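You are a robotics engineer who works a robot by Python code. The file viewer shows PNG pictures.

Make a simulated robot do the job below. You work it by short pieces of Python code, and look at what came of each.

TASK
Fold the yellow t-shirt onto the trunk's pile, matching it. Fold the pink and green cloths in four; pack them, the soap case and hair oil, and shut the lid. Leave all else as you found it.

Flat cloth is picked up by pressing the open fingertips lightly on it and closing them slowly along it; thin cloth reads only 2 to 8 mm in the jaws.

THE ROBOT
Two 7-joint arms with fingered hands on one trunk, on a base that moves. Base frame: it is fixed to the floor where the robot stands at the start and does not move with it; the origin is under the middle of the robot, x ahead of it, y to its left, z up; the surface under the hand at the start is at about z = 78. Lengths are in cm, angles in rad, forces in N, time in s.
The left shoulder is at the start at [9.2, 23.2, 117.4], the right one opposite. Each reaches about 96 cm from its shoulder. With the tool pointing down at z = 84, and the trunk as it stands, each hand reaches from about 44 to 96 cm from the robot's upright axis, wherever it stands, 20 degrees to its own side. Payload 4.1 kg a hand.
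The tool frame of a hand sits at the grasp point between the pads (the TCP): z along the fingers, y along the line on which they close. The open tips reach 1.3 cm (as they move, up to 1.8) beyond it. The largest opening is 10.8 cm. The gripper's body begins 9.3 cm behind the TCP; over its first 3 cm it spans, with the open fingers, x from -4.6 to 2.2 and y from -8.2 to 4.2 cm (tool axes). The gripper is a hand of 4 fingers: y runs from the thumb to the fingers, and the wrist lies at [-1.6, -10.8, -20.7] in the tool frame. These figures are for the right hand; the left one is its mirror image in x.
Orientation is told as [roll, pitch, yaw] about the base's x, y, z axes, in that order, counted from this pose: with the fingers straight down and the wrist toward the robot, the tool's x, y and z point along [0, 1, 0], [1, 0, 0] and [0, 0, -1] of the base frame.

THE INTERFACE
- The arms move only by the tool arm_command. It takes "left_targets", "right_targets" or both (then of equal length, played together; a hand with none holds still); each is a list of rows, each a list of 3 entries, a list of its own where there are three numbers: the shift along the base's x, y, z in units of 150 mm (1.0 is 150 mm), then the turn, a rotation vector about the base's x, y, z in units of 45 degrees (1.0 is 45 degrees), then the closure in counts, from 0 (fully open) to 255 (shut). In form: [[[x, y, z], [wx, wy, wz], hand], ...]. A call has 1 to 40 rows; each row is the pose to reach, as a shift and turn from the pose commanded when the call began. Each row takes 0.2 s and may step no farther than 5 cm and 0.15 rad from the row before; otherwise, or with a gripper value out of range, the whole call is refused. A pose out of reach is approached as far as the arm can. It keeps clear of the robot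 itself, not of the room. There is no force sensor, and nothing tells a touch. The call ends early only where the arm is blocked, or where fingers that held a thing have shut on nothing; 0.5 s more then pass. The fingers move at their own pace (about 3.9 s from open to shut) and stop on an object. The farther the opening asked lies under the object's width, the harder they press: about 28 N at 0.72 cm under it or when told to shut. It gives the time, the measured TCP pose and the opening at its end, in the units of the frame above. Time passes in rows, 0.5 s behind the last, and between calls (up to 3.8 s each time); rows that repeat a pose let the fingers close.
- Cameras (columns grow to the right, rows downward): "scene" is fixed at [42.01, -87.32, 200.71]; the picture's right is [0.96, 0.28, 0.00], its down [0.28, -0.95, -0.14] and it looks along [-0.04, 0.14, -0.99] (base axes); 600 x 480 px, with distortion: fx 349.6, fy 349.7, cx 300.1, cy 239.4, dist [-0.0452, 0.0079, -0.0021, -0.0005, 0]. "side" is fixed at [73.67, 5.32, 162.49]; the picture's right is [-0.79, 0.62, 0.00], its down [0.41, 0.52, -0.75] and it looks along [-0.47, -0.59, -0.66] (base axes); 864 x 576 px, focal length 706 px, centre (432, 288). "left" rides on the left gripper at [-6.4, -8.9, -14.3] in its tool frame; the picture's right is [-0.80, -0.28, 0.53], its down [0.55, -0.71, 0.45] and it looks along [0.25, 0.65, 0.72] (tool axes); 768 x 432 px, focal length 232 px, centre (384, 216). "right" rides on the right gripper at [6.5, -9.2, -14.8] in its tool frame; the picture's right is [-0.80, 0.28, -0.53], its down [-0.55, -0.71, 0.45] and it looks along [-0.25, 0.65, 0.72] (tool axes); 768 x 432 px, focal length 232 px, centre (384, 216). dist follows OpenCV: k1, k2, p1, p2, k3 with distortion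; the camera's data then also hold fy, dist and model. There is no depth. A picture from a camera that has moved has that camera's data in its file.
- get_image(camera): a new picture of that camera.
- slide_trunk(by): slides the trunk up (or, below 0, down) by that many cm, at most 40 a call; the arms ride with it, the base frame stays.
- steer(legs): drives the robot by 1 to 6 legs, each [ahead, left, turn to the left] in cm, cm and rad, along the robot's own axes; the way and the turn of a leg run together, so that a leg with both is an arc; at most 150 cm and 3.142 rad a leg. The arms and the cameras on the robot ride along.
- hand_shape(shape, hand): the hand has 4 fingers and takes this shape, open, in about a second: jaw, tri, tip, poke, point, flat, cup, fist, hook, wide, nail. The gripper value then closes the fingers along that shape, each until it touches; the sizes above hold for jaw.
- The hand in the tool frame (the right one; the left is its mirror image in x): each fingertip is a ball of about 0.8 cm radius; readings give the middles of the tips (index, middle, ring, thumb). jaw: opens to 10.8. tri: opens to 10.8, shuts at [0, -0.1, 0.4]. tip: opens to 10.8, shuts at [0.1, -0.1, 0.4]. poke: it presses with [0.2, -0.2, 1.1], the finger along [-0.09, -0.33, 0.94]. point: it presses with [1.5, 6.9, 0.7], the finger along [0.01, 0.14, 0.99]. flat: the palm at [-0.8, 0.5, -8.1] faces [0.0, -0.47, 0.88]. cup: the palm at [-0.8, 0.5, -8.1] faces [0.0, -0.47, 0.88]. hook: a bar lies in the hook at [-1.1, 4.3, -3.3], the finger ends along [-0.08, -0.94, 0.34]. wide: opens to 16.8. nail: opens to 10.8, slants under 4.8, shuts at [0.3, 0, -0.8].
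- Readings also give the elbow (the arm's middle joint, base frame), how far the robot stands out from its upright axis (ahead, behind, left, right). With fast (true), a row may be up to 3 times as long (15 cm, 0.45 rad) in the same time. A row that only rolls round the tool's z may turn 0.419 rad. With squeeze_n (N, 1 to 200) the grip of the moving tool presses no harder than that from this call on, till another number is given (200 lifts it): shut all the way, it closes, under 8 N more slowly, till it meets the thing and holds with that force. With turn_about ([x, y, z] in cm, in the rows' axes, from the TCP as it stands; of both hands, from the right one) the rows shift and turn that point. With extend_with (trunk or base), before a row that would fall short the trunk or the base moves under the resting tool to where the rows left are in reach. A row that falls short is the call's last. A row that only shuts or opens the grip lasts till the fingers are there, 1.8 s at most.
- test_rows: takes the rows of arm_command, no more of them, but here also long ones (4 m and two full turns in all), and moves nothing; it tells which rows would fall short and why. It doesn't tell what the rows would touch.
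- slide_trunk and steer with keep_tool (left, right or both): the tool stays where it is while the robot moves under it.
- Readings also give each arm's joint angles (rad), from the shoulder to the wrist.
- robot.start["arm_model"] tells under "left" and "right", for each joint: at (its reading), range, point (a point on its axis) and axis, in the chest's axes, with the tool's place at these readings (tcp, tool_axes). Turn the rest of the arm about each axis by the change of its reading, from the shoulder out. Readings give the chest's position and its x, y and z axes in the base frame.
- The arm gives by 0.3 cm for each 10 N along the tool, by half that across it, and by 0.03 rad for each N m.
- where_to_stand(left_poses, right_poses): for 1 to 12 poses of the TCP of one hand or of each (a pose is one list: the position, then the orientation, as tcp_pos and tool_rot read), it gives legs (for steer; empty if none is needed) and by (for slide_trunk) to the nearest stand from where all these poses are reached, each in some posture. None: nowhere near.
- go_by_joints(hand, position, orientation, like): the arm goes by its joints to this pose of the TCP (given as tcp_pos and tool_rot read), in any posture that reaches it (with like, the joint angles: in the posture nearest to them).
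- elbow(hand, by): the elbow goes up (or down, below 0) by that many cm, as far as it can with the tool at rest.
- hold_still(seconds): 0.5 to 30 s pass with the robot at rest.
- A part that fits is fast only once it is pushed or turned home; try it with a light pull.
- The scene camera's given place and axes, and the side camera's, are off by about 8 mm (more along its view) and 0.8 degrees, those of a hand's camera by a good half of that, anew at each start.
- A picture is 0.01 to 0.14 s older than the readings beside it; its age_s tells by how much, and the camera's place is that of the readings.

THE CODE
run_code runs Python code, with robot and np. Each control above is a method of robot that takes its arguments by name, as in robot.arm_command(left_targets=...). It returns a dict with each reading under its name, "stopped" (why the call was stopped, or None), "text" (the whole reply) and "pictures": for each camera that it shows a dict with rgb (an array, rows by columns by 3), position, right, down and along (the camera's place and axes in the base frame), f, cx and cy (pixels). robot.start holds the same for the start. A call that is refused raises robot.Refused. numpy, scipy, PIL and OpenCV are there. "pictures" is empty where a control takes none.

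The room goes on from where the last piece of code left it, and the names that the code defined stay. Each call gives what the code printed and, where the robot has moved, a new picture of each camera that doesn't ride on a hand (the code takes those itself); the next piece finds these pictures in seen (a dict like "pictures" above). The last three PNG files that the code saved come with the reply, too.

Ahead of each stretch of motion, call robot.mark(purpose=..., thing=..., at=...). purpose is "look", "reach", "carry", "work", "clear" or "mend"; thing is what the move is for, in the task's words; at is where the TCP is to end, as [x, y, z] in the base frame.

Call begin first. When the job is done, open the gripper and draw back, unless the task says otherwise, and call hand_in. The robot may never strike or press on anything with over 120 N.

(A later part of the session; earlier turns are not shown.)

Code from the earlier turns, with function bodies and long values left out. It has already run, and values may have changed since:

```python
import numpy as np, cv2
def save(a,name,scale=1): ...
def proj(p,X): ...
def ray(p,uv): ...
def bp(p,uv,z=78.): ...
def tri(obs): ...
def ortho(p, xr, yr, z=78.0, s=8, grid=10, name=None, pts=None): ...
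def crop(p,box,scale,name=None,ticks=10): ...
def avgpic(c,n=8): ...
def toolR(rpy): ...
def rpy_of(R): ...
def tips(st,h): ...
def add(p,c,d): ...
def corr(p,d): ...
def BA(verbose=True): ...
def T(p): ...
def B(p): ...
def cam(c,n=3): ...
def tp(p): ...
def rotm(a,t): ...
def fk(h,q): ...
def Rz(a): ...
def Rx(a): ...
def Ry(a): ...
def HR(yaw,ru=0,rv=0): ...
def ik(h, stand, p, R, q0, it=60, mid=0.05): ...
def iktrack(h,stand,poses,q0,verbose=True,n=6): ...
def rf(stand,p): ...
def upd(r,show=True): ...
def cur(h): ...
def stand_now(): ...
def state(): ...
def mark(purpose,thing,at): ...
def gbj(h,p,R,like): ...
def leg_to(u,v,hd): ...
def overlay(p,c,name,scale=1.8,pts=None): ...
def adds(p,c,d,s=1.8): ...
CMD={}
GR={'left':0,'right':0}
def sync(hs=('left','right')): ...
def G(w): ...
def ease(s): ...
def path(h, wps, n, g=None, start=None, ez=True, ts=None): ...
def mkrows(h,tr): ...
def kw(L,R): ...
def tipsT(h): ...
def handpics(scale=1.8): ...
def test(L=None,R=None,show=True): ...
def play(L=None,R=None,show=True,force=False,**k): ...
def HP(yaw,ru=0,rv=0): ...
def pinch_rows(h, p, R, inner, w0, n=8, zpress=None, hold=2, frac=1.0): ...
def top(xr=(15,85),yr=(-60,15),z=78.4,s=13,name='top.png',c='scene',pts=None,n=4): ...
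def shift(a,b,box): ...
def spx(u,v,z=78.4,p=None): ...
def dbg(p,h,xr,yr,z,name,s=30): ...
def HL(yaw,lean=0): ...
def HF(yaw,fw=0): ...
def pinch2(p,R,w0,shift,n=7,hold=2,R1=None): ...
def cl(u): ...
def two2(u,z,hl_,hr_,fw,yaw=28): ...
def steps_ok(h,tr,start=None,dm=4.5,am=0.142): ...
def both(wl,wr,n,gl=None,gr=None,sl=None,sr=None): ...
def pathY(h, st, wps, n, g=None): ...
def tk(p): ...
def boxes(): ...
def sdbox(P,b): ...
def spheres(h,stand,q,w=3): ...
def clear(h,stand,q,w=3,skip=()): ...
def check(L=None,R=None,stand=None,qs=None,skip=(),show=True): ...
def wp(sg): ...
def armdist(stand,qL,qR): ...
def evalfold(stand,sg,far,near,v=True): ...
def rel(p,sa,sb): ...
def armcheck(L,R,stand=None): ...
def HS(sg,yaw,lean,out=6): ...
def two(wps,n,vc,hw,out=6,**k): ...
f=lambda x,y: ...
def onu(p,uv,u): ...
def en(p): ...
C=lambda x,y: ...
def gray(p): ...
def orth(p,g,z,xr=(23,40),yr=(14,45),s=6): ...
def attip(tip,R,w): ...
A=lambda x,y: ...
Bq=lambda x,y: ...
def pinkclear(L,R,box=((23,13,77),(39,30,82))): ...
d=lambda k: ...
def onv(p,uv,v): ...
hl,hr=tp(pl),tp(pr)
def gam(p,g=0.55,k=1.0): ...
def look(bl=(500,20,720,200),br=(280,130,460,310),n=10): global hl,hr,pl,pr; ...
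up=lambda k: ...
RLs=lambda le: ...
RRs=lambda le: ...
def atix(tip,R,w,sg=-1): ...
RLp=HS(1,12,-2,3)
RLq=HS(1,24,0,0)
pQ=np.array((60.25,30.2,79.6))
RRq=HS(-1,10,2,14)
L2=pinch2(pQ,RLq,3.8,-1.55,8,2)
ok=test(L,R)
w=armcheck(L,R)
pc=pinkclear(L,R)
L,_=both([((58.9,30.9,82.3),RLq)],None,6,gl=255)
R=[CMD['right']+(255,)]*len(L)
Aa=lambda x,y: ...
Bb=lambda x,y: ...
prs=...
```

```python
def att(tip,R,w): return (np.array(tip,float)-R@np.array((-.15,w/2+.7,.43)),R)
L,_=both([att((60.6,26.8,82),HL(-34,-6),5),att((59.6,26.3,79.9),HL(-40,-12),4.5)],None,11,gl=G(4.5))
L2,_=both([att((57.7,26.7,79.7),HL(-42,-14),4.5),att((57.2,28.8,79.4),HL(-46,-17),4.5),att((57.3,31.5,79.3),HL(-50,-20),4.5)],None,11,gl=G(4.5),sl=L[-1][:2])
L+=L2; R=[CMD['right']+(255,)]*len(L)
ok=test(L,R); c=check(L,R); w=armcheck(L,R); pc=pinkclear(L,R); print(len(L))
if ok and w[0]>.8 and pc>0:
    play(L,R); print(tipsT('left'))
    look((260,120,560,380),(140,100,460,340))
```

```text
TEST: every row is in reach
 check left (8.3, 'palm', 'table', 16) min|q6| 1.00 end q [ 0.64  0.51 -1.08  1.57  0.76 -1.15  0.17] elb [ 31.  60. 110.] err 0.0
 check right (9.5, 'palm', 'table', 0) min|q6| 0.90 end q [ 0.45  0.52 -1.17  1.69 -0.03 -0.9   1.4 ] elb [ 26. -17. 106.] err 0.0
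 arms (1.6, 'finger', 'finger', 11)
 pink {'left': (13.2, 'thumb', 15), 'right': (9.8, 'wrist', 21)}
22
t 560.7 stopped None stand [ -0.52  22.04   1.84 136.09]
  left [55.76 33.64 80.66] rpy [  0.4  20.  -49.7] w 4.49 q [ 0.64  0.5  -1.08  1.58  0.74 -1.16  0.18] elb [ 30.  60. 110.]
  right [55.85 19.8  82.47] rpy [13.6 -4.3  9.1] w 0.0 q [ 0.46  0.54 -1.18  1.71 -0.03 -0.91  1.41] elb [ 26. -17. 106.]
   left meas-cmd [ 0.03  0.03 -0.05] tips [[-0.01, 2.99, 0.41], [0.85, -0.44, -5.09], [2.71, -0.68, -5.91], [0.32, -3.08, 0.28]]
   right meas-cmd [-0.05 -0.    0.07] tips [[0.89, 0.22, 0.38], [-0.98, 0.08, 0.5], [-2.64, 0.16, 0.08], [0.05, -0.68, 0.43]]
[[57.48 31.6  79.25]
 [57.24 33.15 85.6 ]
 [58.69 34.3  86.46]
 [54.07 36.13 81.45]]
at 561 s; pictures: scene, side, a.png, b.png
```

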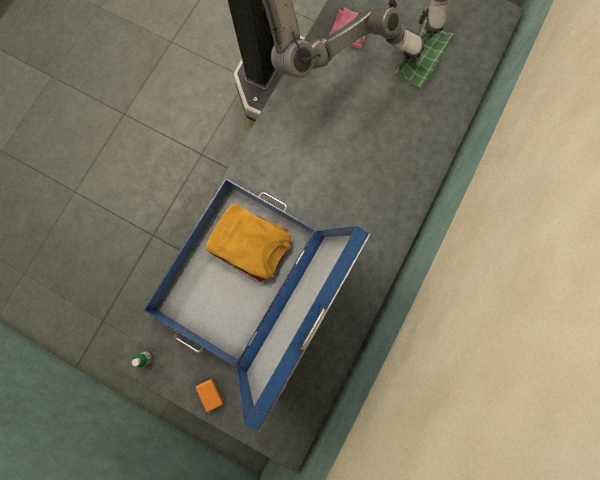

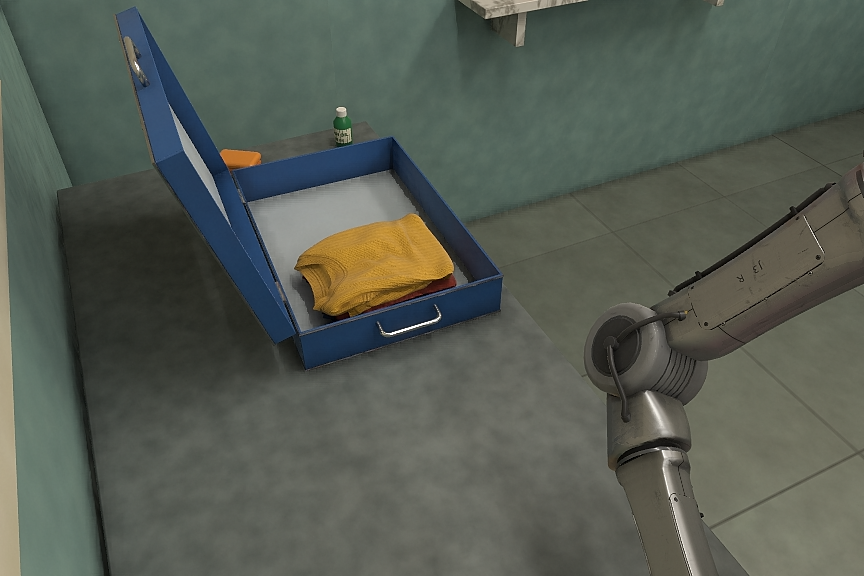

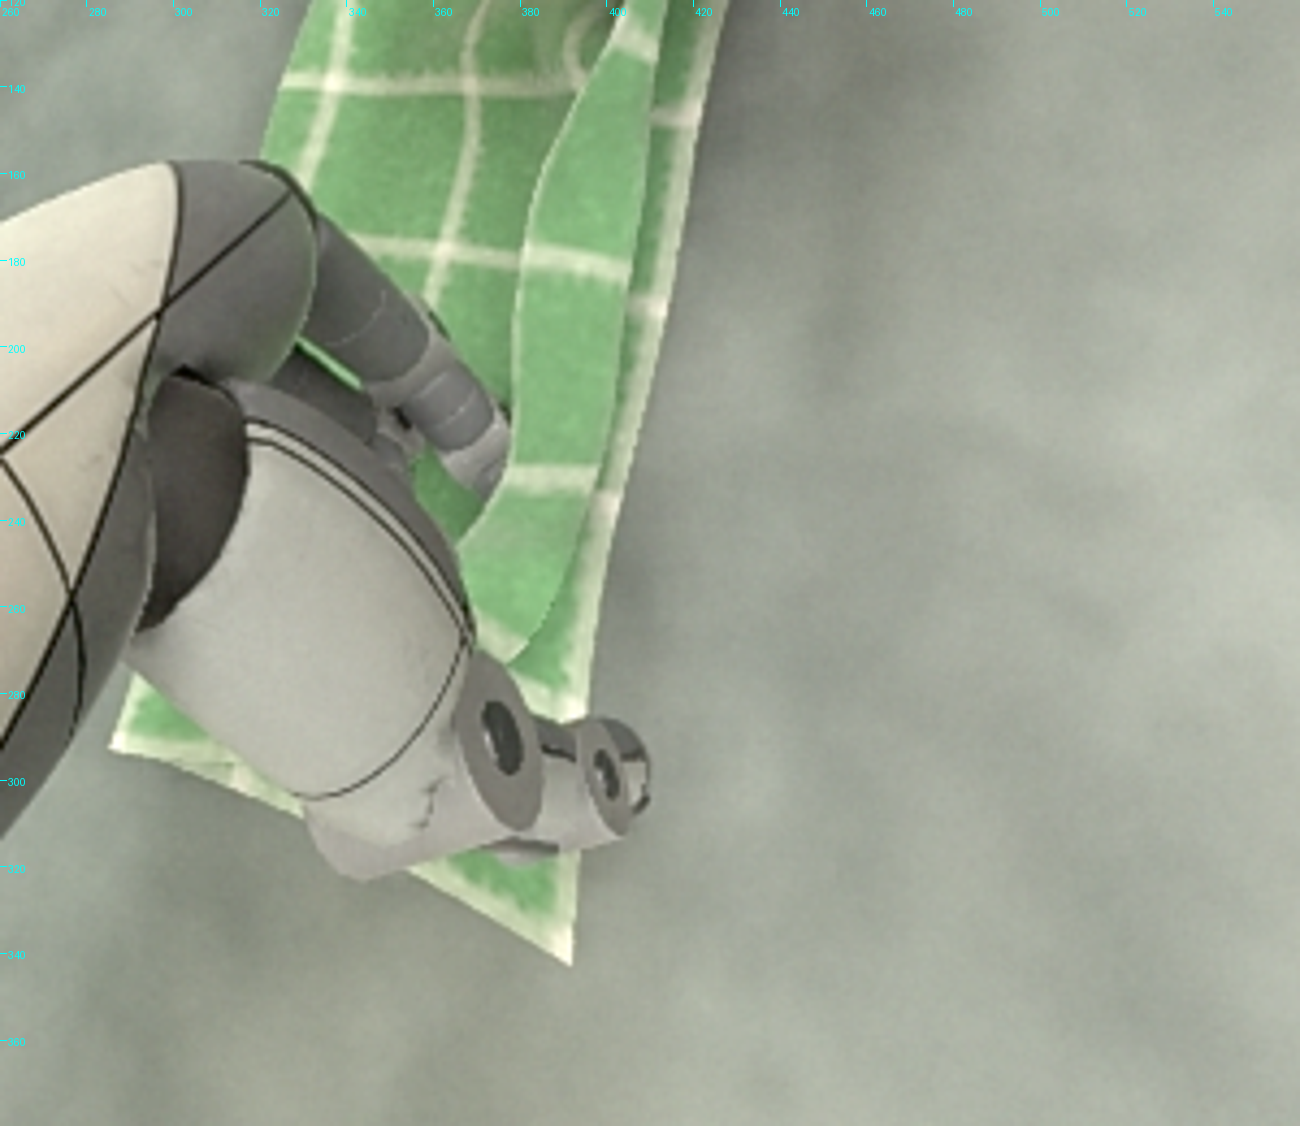

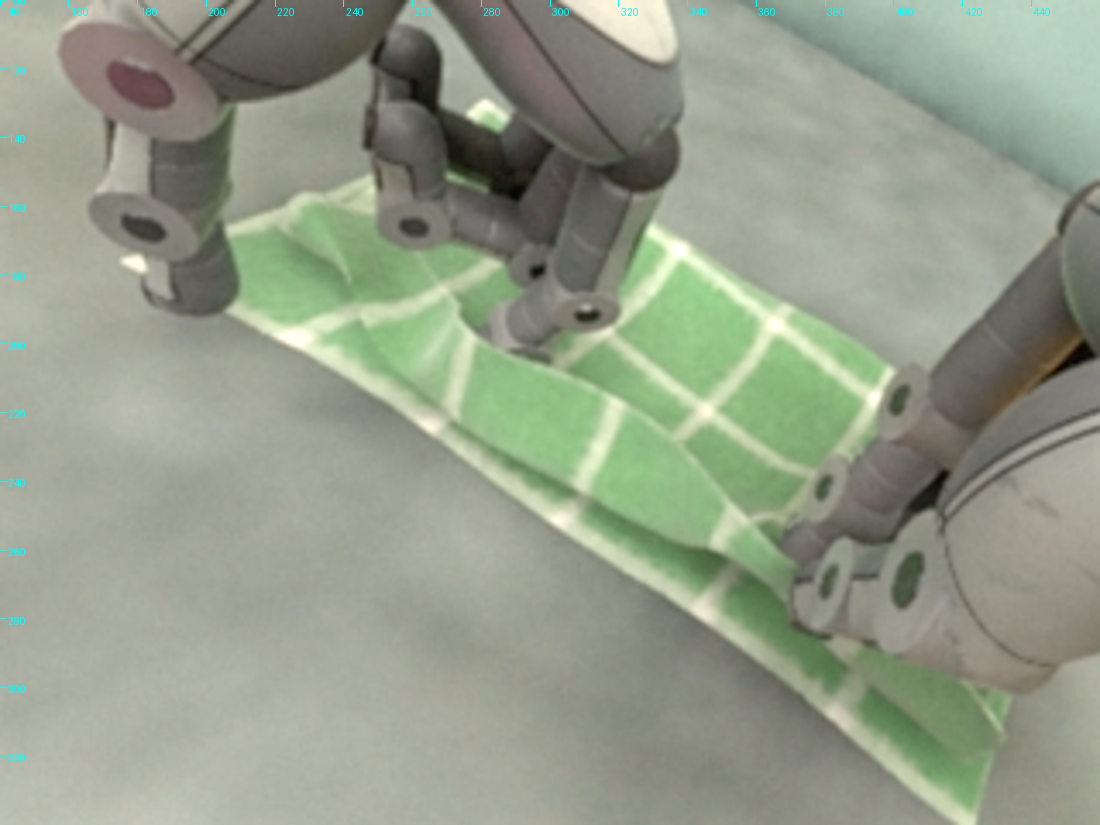

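```python
L,_=both([att((58.5,34.2,79.3),HL(-48,-20),4.5),att((59.5,36.6,79.3),HL(-30,-17),4.5)],None,10,gl=G(4.5))
R=[CMD['right']+(255,)]*len(L)
ok=test(L,R); c=check(L,R); w=armcheck(L,R)
if ok and w[0]>.8:
    play(L,R); print(tipsT('left'))
    look((280,80,580,340),(140,100,460,340))
```

```text
TEST: every row is in reach
 check left (8.2, 'palm', 'table', 5) min|q6| 1.13 end q [ 0.55  0.55 -0.98  1.59  0.62 -1.14  0.43] elb [ 28.  62. 109.] err 0.0
 check right (9.5, 'palm', 'table', 0) min|q6| 0.90 end q [ 0.45  0.52 -1.18  1.69 -0.03 -0.9   1.4 ] elb [ 27. -17. 106.] err 0.0
 arms (6.5, 'finger', 'finger', 0)
t 563.2 stopped None stand [ -0.52  22.04   1.84 136.09]
  left [57.27 38.07 80.57] rpy [ -0.2  17.  -30. ] w 4.49 q [ 0.55  0.54 -0.97  1.59  0.61 -1.15  0.43] elb [ 27.  62. 108.]
  right [55.85 19.81 82.48] rpy [13.6 -4.3  9.1] w 0.0 q [ 0.46  0.54 -1.18  1.71 -0.03 -0.91  1.41] elb [ 26. -17. 106.]
   left meas-cmd [ 0.03 -0.01 -0.  ] tips [[-0.01, 2.99, 0.41], [0.85, -0.44, -5.09], [2.71, -0.68, -5.91], [0.32, -3.08, 0.28]]
   right meas-cmd [-0.05  0.01  0.08] tips [[0.89, 0.22, 0.38], [-0.98, 0.08, 0.5], [-2.64, 0.16, 0.08], [0.05, -0.68, 0.43]]
[[59.63 36.69 79.3 ]
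 [58.62 38.28 85.56]
 [59.56 39.89 86.41]
 [54.81 39.86 81.2 ]]
at 563 s; pictures: scene, side, a.png, b.png
```

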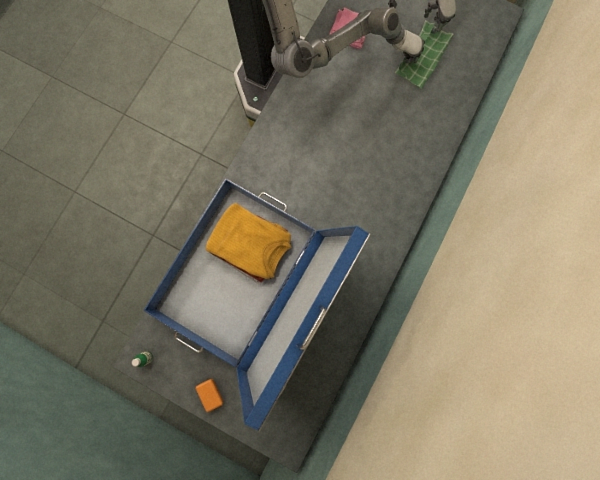

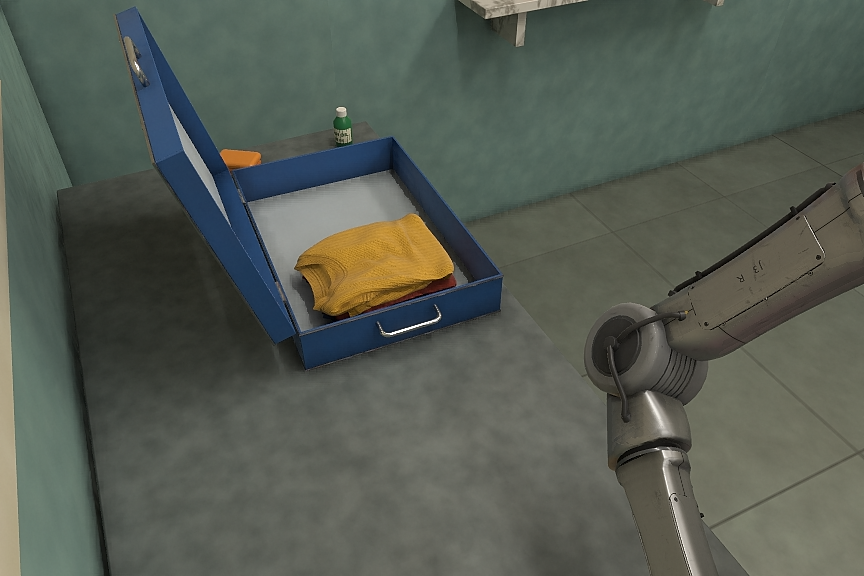

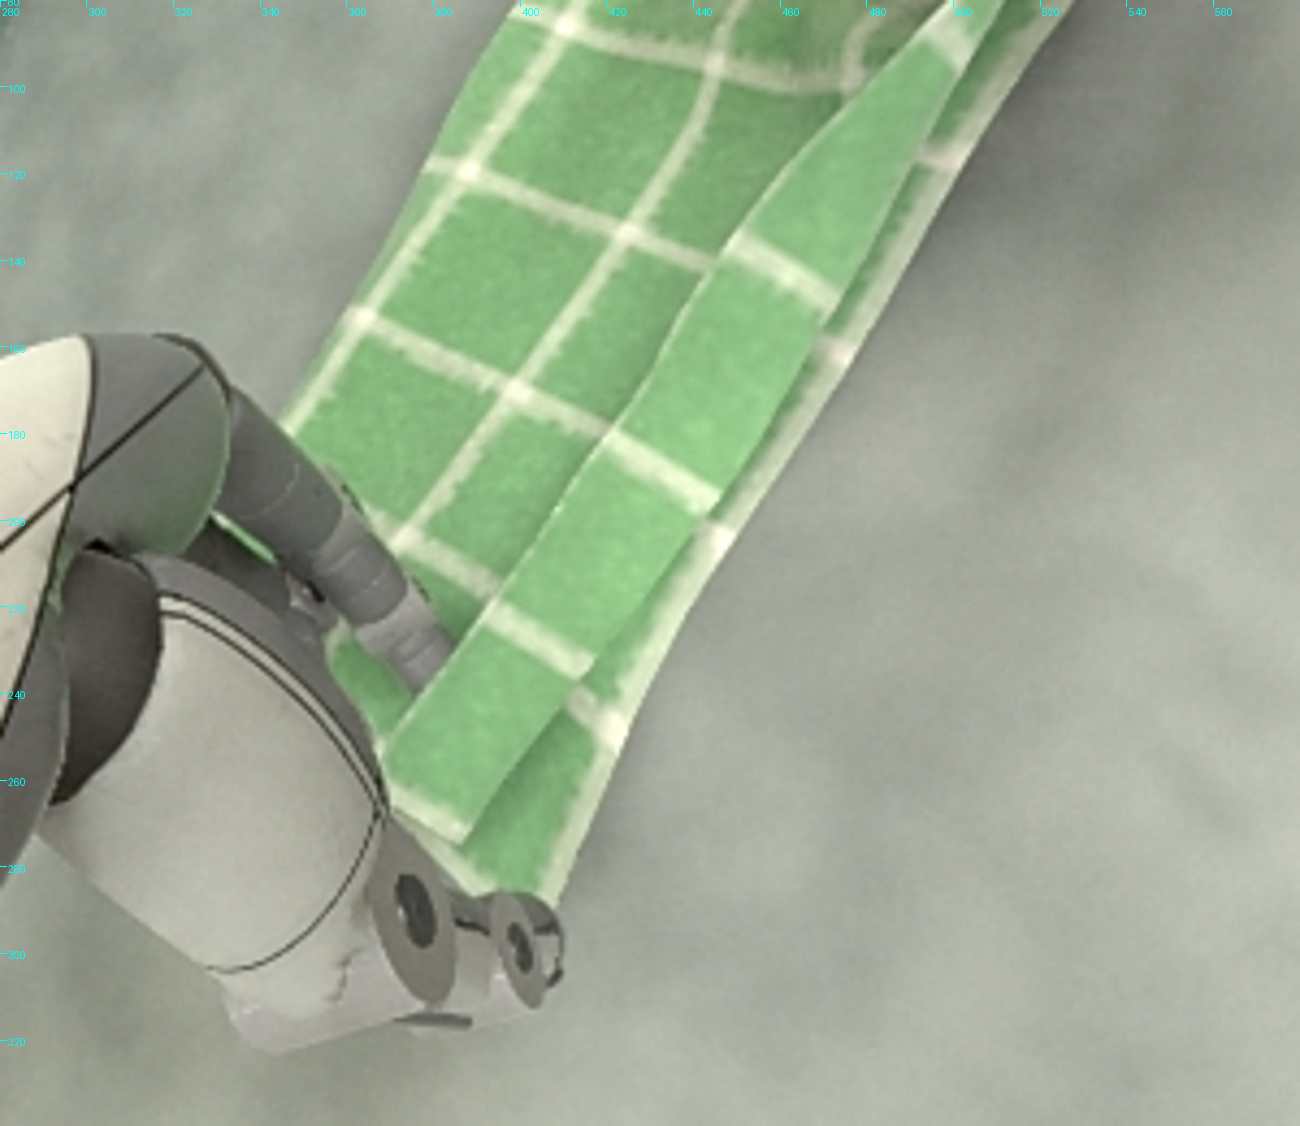

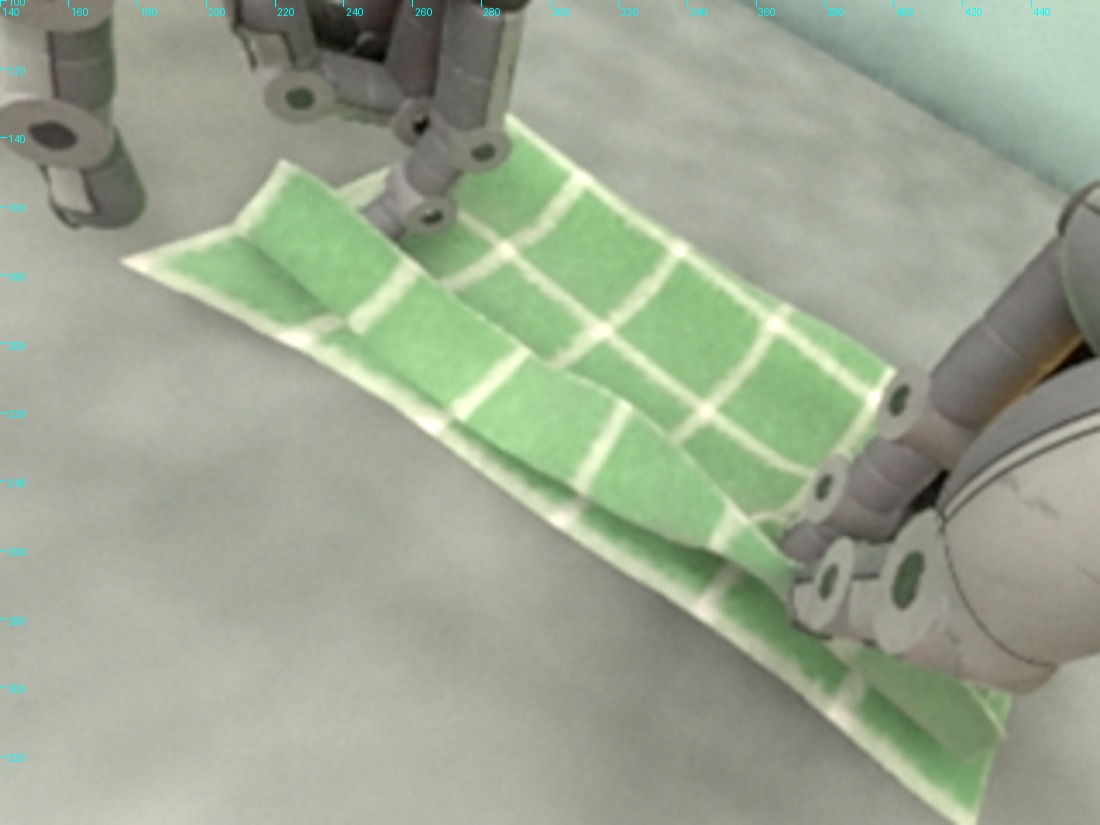

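```python
mark('mend','green cloth: take the opened edge and lay the half again',(61,36.8,85))
tipL=np.array((59.5,36.7,79.4)); L=[]
for i in range(1,12):
    s=min(1,i/9); w=4.5*(1-s); wa=4.5*(1-min(1,max(0,i-.7)/9))
    L.append(att(tipL,HL(-30+17*s,-17+5*s),wa)+(G(w),))
R=[CMD['right']+(255,)]*len(L)
L2,R2=both([((59.6,36.8,82),HL(-10,-4)),((60.6,36.6,85),HS(1,5,4,3))],[((57,19.8,83.4),HS(-1,5,3,10)),((59.4,19.8,85),HS(-1,0,4,6))],9,gl=255,gr=255,sl=L[-1][:2],sr=R[-1][:2])
L+=L2; R+=R2
ok=test(L,R); c=check(L,R); w=armcheck(L,R)
if ok and w[0]>.8:
    play(L,R); print(tipsT('left'),tipsT('right'))
    look((300,60,700,380),(100,60,500,380))
    ortho(tp(cam('scene',6)),(50,72),(10,43),z=78.3,s=30,grid=2,name='c.png')
```

```text
TEST: every row is in reach
 check left (7.8, 'palm', 'table', 7) min|q6| 1.05 end q [ 0.35  0.46 -0.83  1.69  0.05 -1.05  0.93] elb [ 21.  60. 104.] err 0.0
 check right (9.5, 'palm', 'table', 0) min|q6| 0.90 end q [ 0.53  0.43 -1.15  1.66 -0.03 -1.19  1.43] elb [ 29. -13. 106.] err 0.0
 arms (2.2, 'cam', 'cam', 19)
t 567.7 stopped None stand [ -0.52  22.04   1.84 136.02]
  left [60.57 36.63 84.97] rpy [-3.  -4.1 -5. ] w 0.0 q [ 0.36  0.46 -0.83  1.7   0.05 -1.06  0.93] elb [ 21.  61. 104.]
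  right [59.42 19.76 85.09] rpy [ 6.1 -4.1 -0.4] w 0.0 q [ 0.54  0.45 -1.16  1.68 -0.03 -1.2   1.45] elb [ 29. -13. 106.]
   left meas-cmd [-0.03  0.03 -0.03] tips [[-0.14, 0.43, 0.34], [0.89, -0.31, -6.31], [2.71, -0.36, -7.07], [-0.13, -0.93, 0.44]]
   right meas-cmd [ 0.02 -0.04  0.09] tips [[0.89, 0.22, 0.38], [-1.0, 0.12, 0.58], [-2.64, 0.16, 0.08], [0.05, -0.68, 0.43]]
[[61.01 36.43 84.67]
 [59.92 37.91 91.19]
 [59.98 39.76 91.85]
 [59.67 36.55 84.47]] [[59.66 20.69 84.82]
 [59.58 18.83 84.42]
 [59.58 17.15 84.74]
 [58.77 19.86 84.62]]
at 568 s; pictures: scene, side, a.png, b.png, c.png
```

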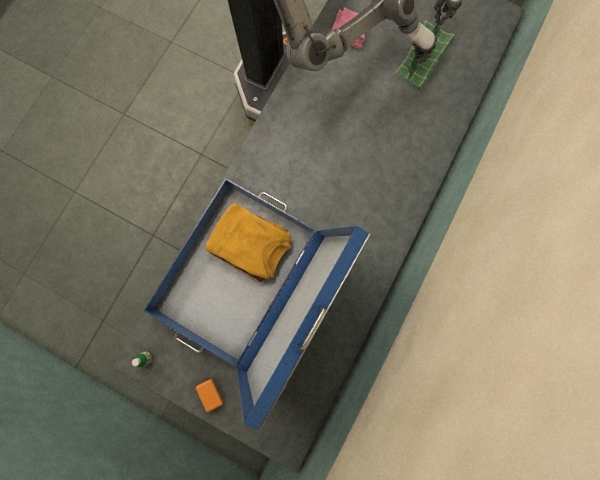

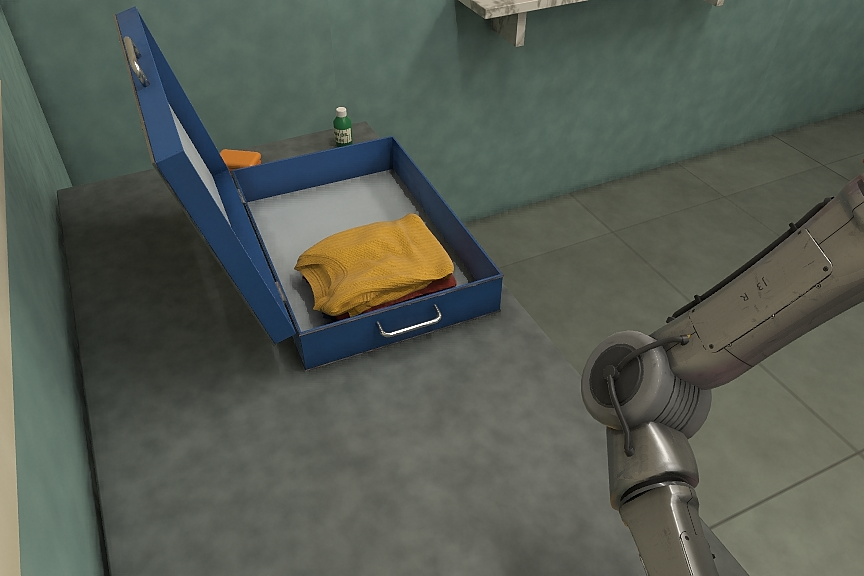

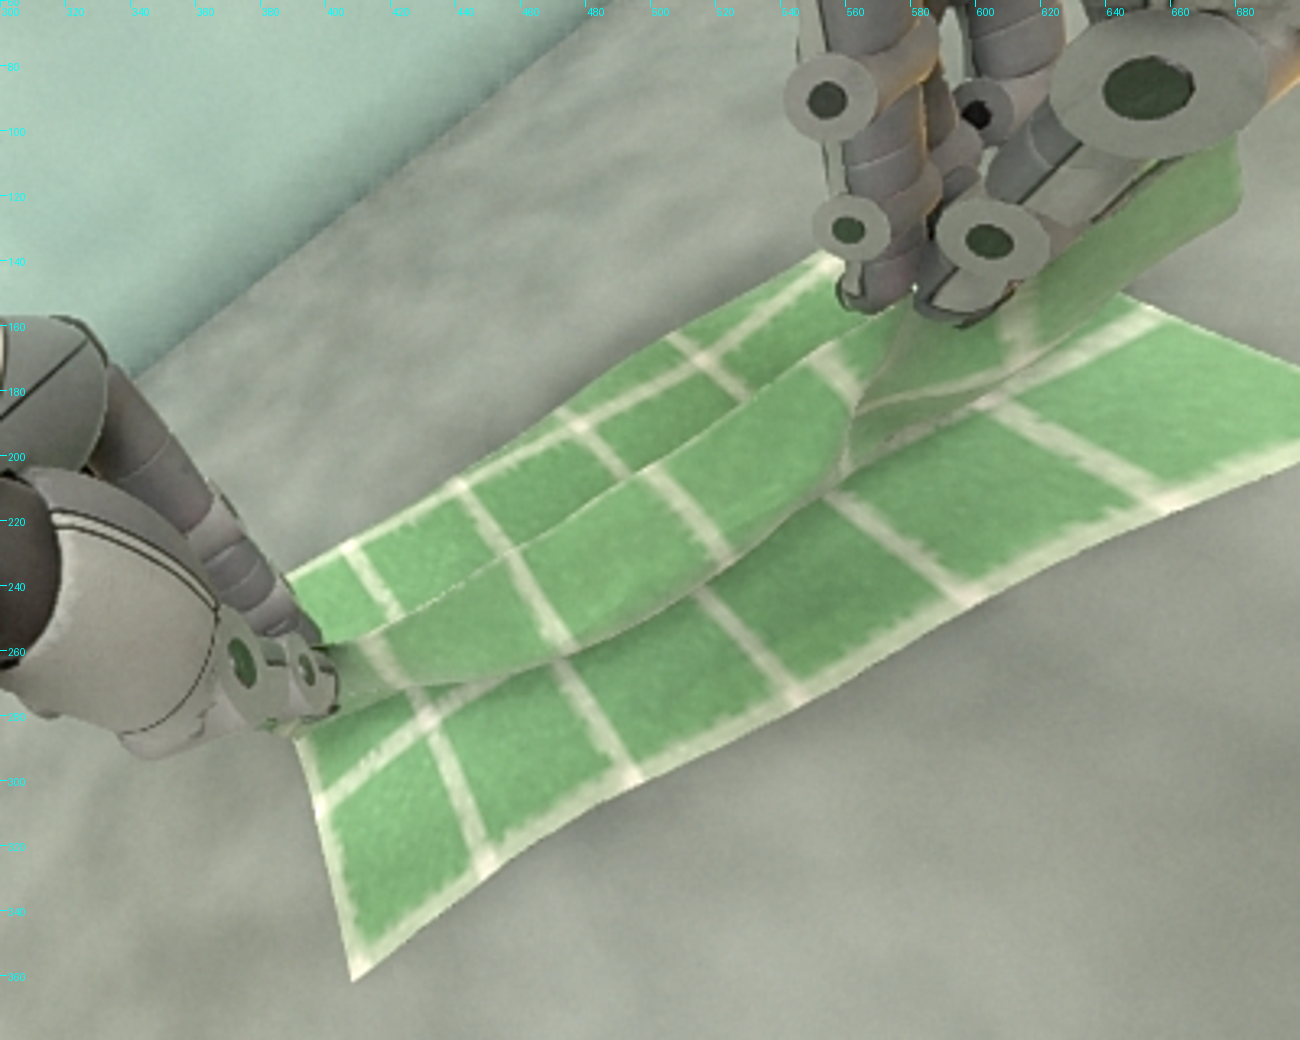

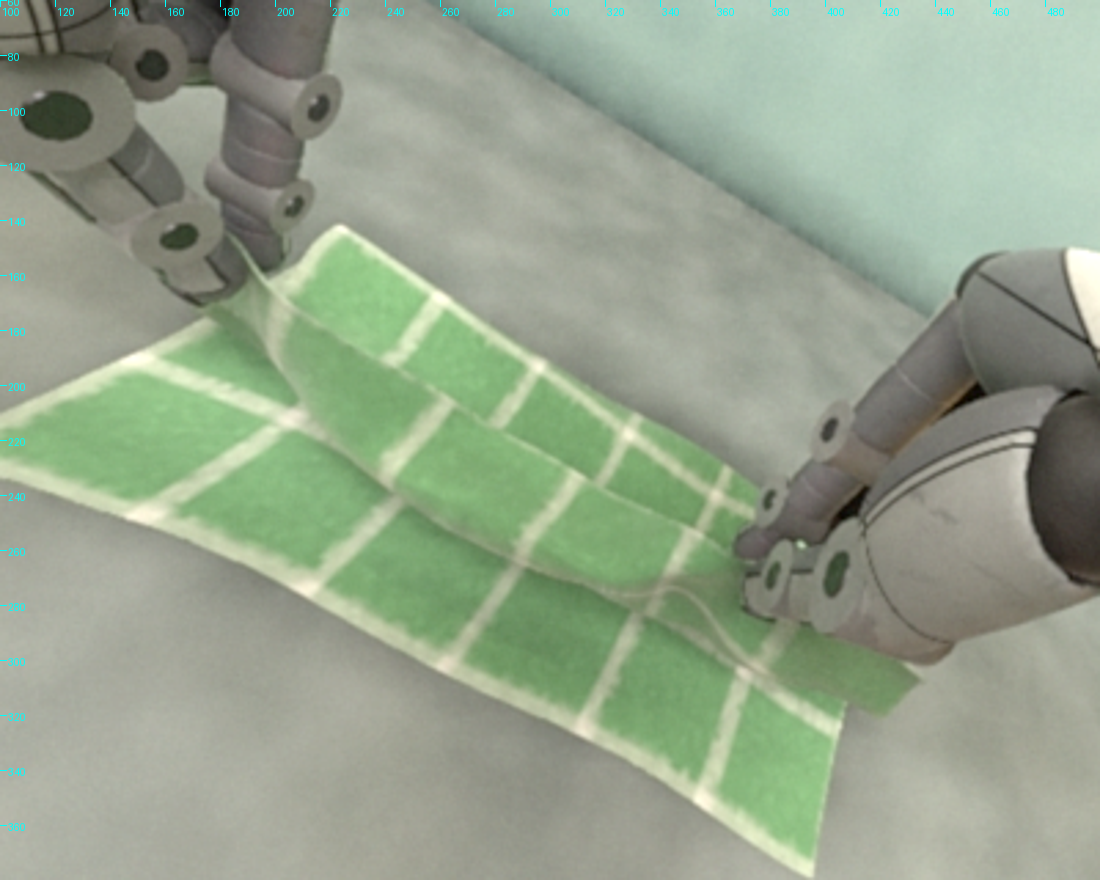

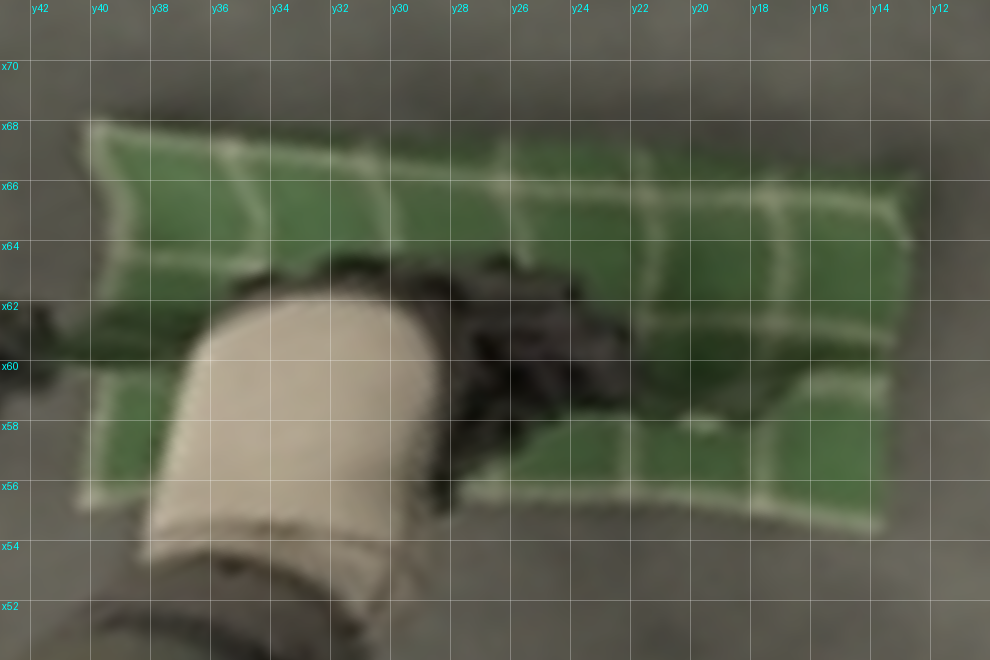

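```python
mark('mend','green cloth: lay the half down edge on edge',(56.6,20,79.7))
L,R=both([((65.5,36.5,88.6),HS(1,3,2,3)),((69.2,36.4,90.3),HS(1,3,0,3))],[((64.8,19.55,89),HS(-1,0,2,6)),((68.4,19.4,90.8),HS(-1,0,0,6))],8,gl=255,gr=255)
L2,R2=both([((63.2,36.7,84.6),HS(1,3,12,3)),((59.4,36.9,81),HS(1,3,20,3)),((57.6,37.0,79.75),HS(1,3,22,3))],[((62.4,19.7,84.8),HS(-1,0,12,6)),((58.5,19.9,81.1),HS(-1,0,20,6)),((56.7,20.0,79.8),HS(-1,0,22,6))],14,gl=255,gr=255,sl=L[-1][:2],sr=R[-1][:2])
L+=L2; R+=R2
ok=test(L,R); c=check(L,R); w=armcheck(L,R); pc=pinkclear(L,R)
if ok and w[0]>.8 and pc>0:
    play(L,R); print(tipsT('left'),tipsT('right'))
    look((300,60,700,380),(100,60,500,380))
    ortho(tp(cam('scene',6)),(50,72),(10,43),z=78.3,s=30,grid=2,name='c.png')
```

```text
TEST: every row is in reach
 check left (6.0, 'wrist', 'table', 21) min|q6| 0.63 end q [ 0.08  0.34 -0.73  1.52 -0.62 -0.63  1.22] elb [ 11.  57. 100.] err 0.0
 check right (5.5, 'wrist', 'table', 21) min|q6| 1.03 end q [ 0.36  0.37 -1.22  1.46 -0.65 -1.03  1.77] elb [ 23. -12. 102.] err 0.0
 arms (1.6, 'cam', 'cam', 21)
 pink {'left': (5.4, 'wrist', 21), 'right': (1.5, 'wrist', 21)}
t 572.7 stopped None stand [ -0.52  22.04   1.84 136.11]
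  left [57.59 37.03 79.78] rpy [ -3.1 -22.   -1.8] w 0.0 q [ 0.09  0.34 -0.73  1.51 -0.62 -0.63  1.22] elb [ 11.  57. 100.]
  right [56.64 20.04 79.87] rpy [  6.6 -21.7  -2.3] w 0.0 q [ 0.36  0.38 -1.22  1.47 -0.64 -1.03  1.76] elb [ 23. -12. 102.]
   left meas-cmd [-0.01  0.03  0.03] tips [[-0.14, 0.43, 0.34], [0.89, -0.31, -6.31], [2.71, -0.36, -7.07], [-0.08, -0.81, 0.42]]
   right meas-cmd [-0.06  0.04  0.07] tips [[0.89, 0.22, 0.38], [-0.96, 0.06, 0.52], [-2.64, 0.16, 0.08], [0.05, -0.68, 0.43]]
[[58.1  36.86 79.63]
 [55.   38.34 85.46]
 [54.76 40.21 86.06]
 [56.99 36.95 79.09]] [[56.98 20.95 79.7 ]
 [56.89 19.13 79.31]
 [56.82 17.42 79.57]
 [56.16 20.16 79.23]]
at 573 s; pictures: scene, side, a.png, b.png, c.png
```

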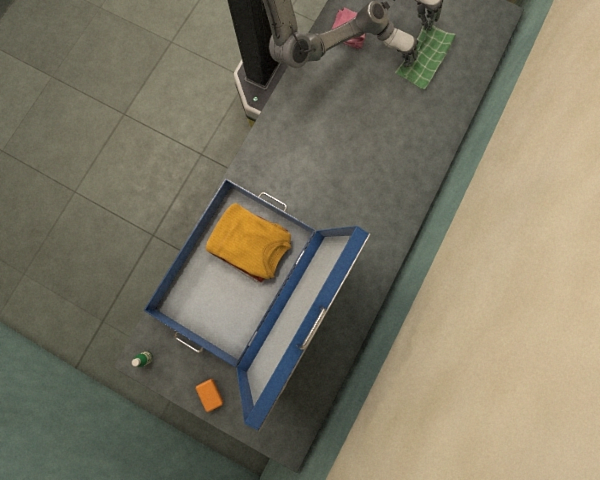

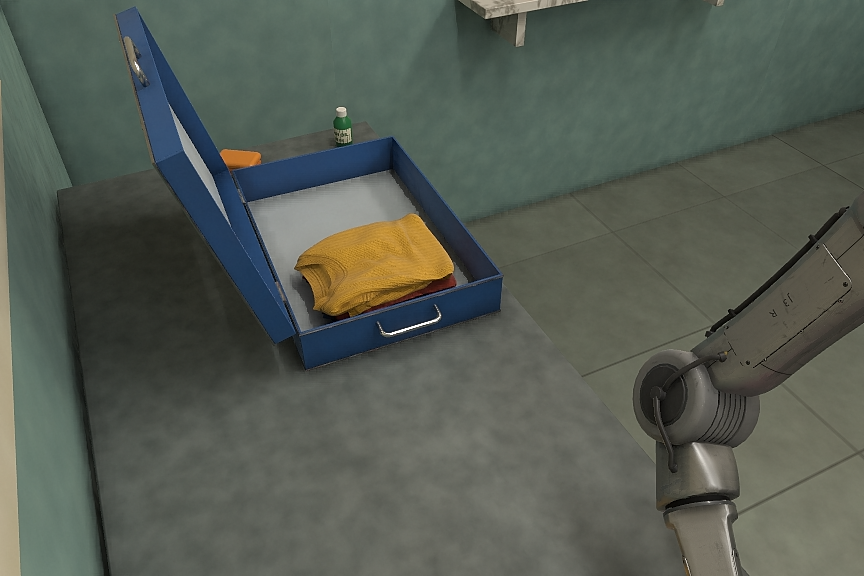

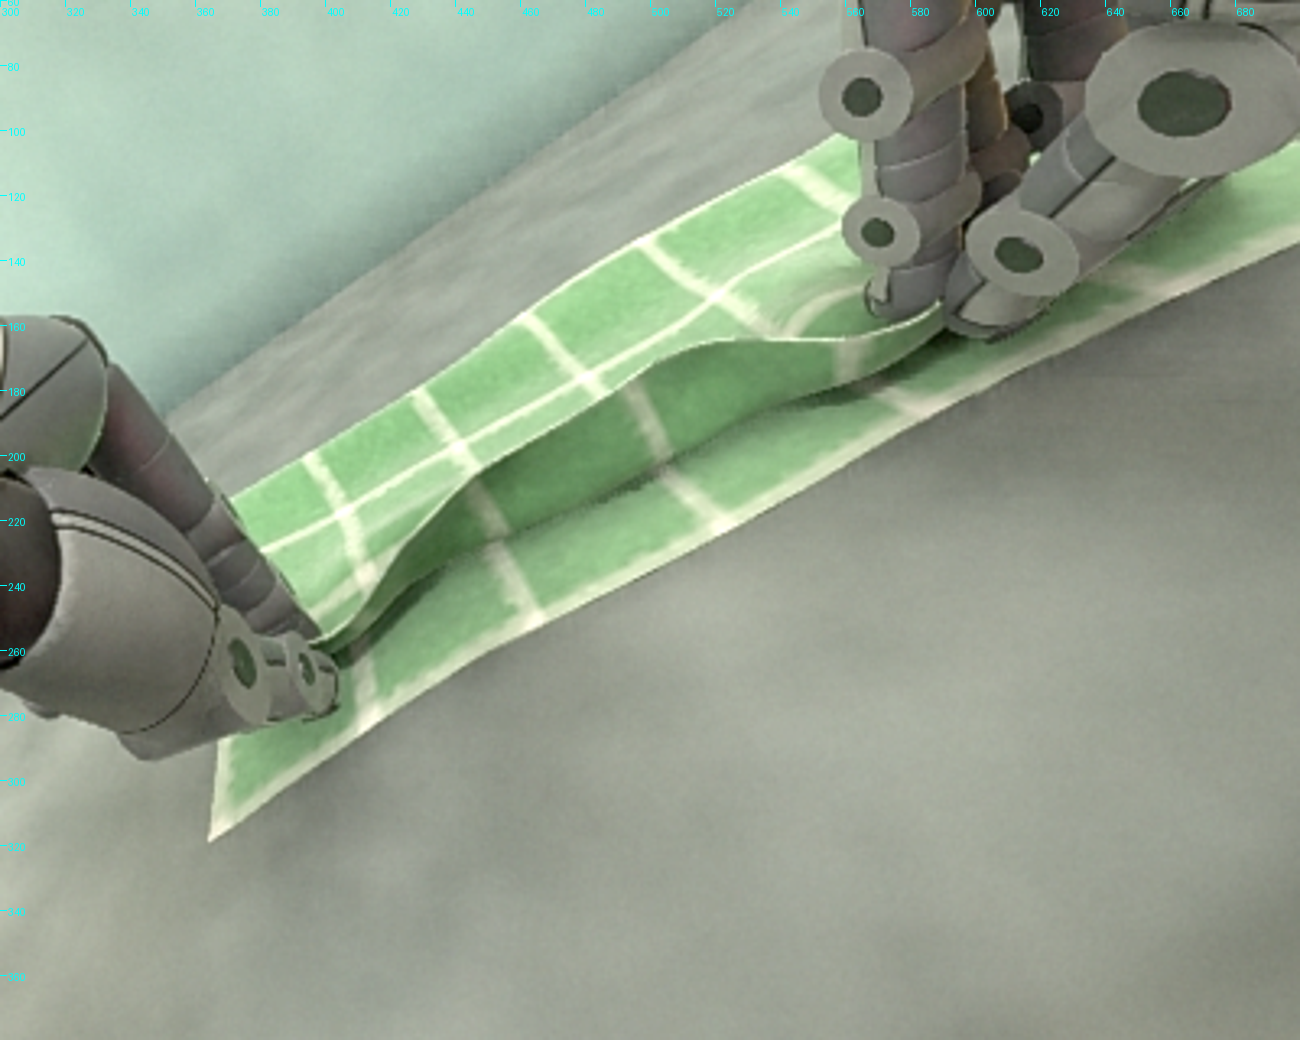

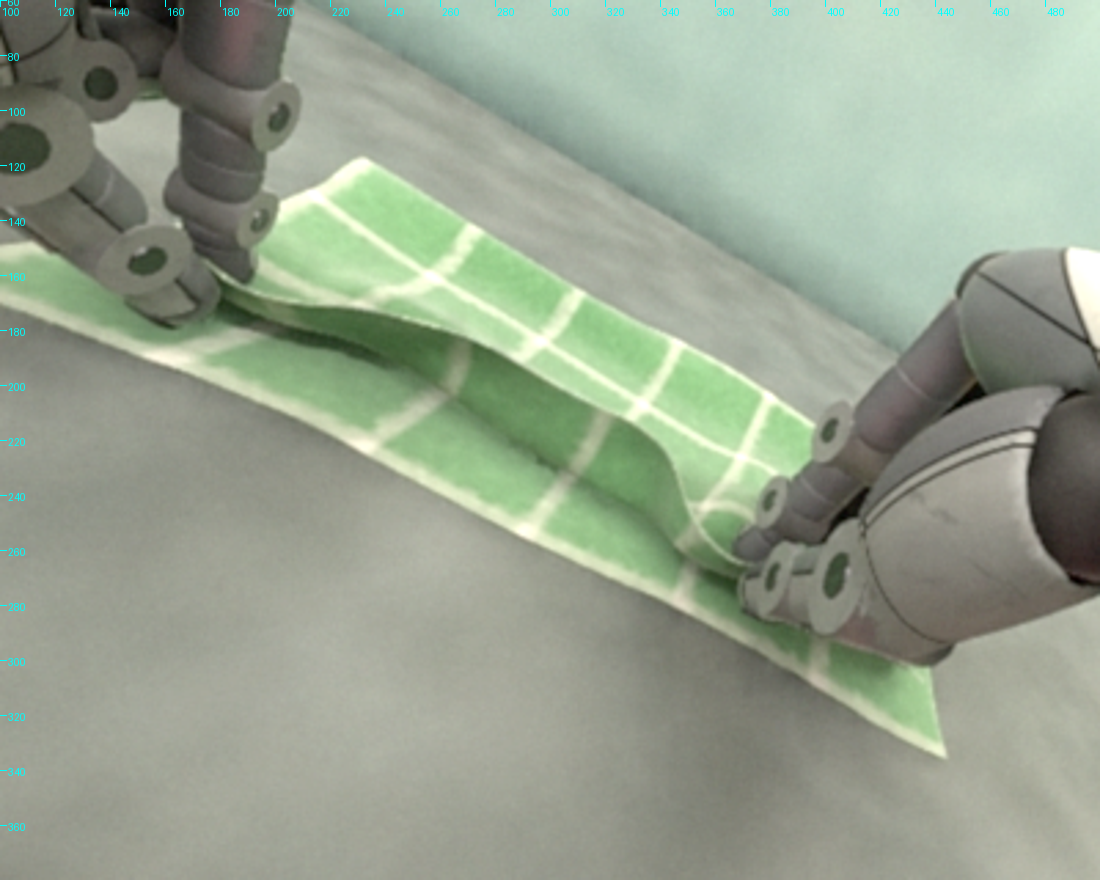

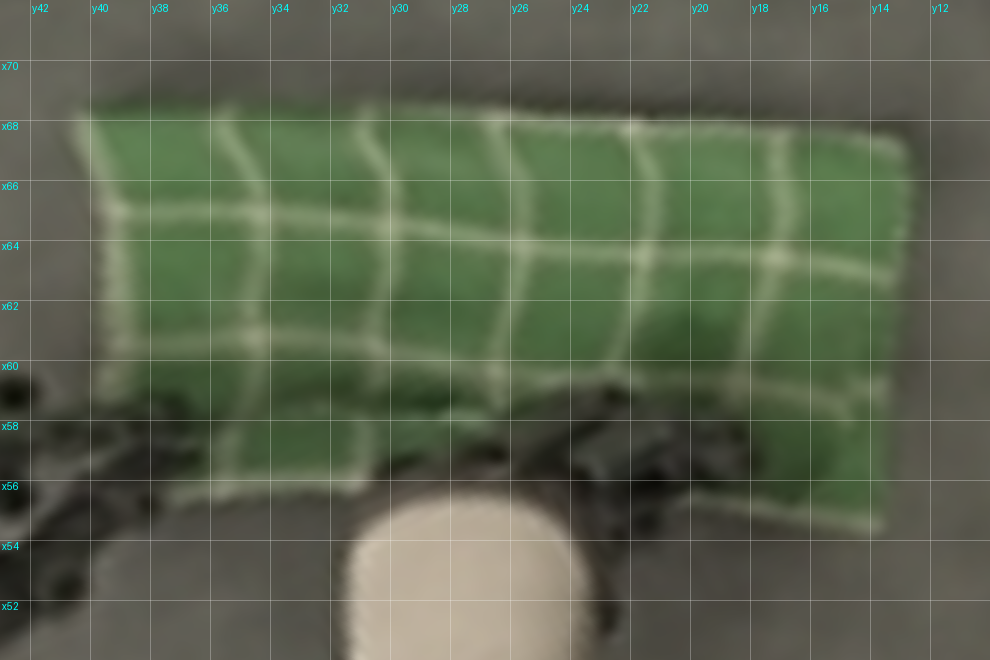

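```python
mark('mend','green cloth: smooth the edge flat',att((57.3,38,79.1),HL(-30,-15),4.5)[0])
pl_,Rl_=CMD['left']
L=[(pl_+(-.25,0,.05),Rl_,G(1.3)),(pl_+(-.6,0,.2),Rl_,G(2.2))]
R=[CMD['right']+(255,)]*2
L2,R2=both([att((59.2,36.2,81.6),HL(-10,10),3),att((60,30,82.6),HL(-30,-4),4.5),att((59.8,26.2,81.2),HL(-40,-12),4.5),att((58.8,25.9,80.2),HL(-42,-13),4.5),att((57.6,25.9,79.7),HL(-42,-13),4.5),att((56.8,26.1,79.1),HL(-42,-14),4.5)],
           [((56.7,19.9,79.85),HS(-1,10,6,14))],20,gl=lambda x:G(min(4.5,2.6+x*6)),gr=255,sl=L[-1][:2],sr=R[-1][:2])
R2=path('right',[((56.7,19.9,79.85),HS(-1,10,6,14))],7,255); R2+=[R2[-1]]*(len(L2)-7)
L+=L2; R+=R2
L2,_=both([att((57.2,31,79.07),HL(-46,-17),4.5),att((57.3,37.8,79.07),HL(-40,-17),4.5)],None,12,gl=G(4.5),sl=L[-1][:2])
L+=L2; L+=[att((57.3,38,79.8),HL(-40,-17),4.5)+(G(4.5),),att((57.3,38,80.8),HL(-40,-17),4.5)+(G(4.5),)]
R+=[R[-1]]*(len(L)-len(R))
ok=test(L,R); c=check(L,R); w=armcheck(L,R); pc=pinkclear(L,R); print(len(L))
if ok and w[0]>.8 and pc>0:
    play(L,R); print(tipsT('left'),tipsT('right'))
    look((240,20,640,340),(100,60,500,380))
    ortho(tp(cam('scene',6)),(50,72),(10,43),z=78.3,s=30,grid=2,name='c.png')
```

```text
TEST: every row is in reach
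 check left (6.1, 'wrist', 'table', 0) min|q6| 0.63 end q [ 0.64  0.71 -1.15  1.7   0.75 -1.03  0.39] elb [ 29.  67. 113.] err 0.0
 check right (5.5, 'wrist', 'table', 0) min|q6| 0.79 end q [ 0.45  0.51 -1.23  1.57 -0.19 -0.79  1.55] elb [ 26. -16. 106.] err 0.0
 arms (1.1, 'finger', 'finger', 18)
 pink {'left': (5.5, 'wrist', 0), 'right': (1.5, 'wrist', 0)}
36
t 580.4 stopped None stand [ -0.52  22.04   1.84 136.04]
  left [55.35 39.86 82.03] rpy [  0.1  16.8 -40. ] w 4.45 q [ 0.63  0.7  -1.13  1.71  0.74 -1.04  0.38] elb [ 29.  67. 113.]
  right [56.68 19.89 79.93] rpy [13.7 -8.1  8.1] w 0.0 q [ 0.47  0.53 -1.26  1.59 -0.19 -0.81  1.59] elb [ 27. -16. 106.]
   left meas-cmd [ 0.02  0.01 -0.04] tips [[0.02, 2.96, 0.43], [0.92, -0.41, -5.0], [2.73, -0.8, -6.04], [0.3, -3.11, 0.29]]
   right meas-cmd [-0.02 -0.01  0.08] tips [[0.89, 0.22, 0.38], [-0.93, 0.12, 0.53], [-2.64, 0.16, 0.08], [0.05, -0.68, 0.43]]
[[57.44 38.14 80.76]
 [56.74 39.88 86.94]
 [57.85 41.32 88.05]
 [53.2  42.06 82.65]] [[56.78 20.86 79.8 ]
 [57.01 19.15 79.22]
 [57.29 17.4  79.26]
 [56.05 19.95 79.43]]
at 580 s; pictures: scene, side, a.png, b.png, c.png
```

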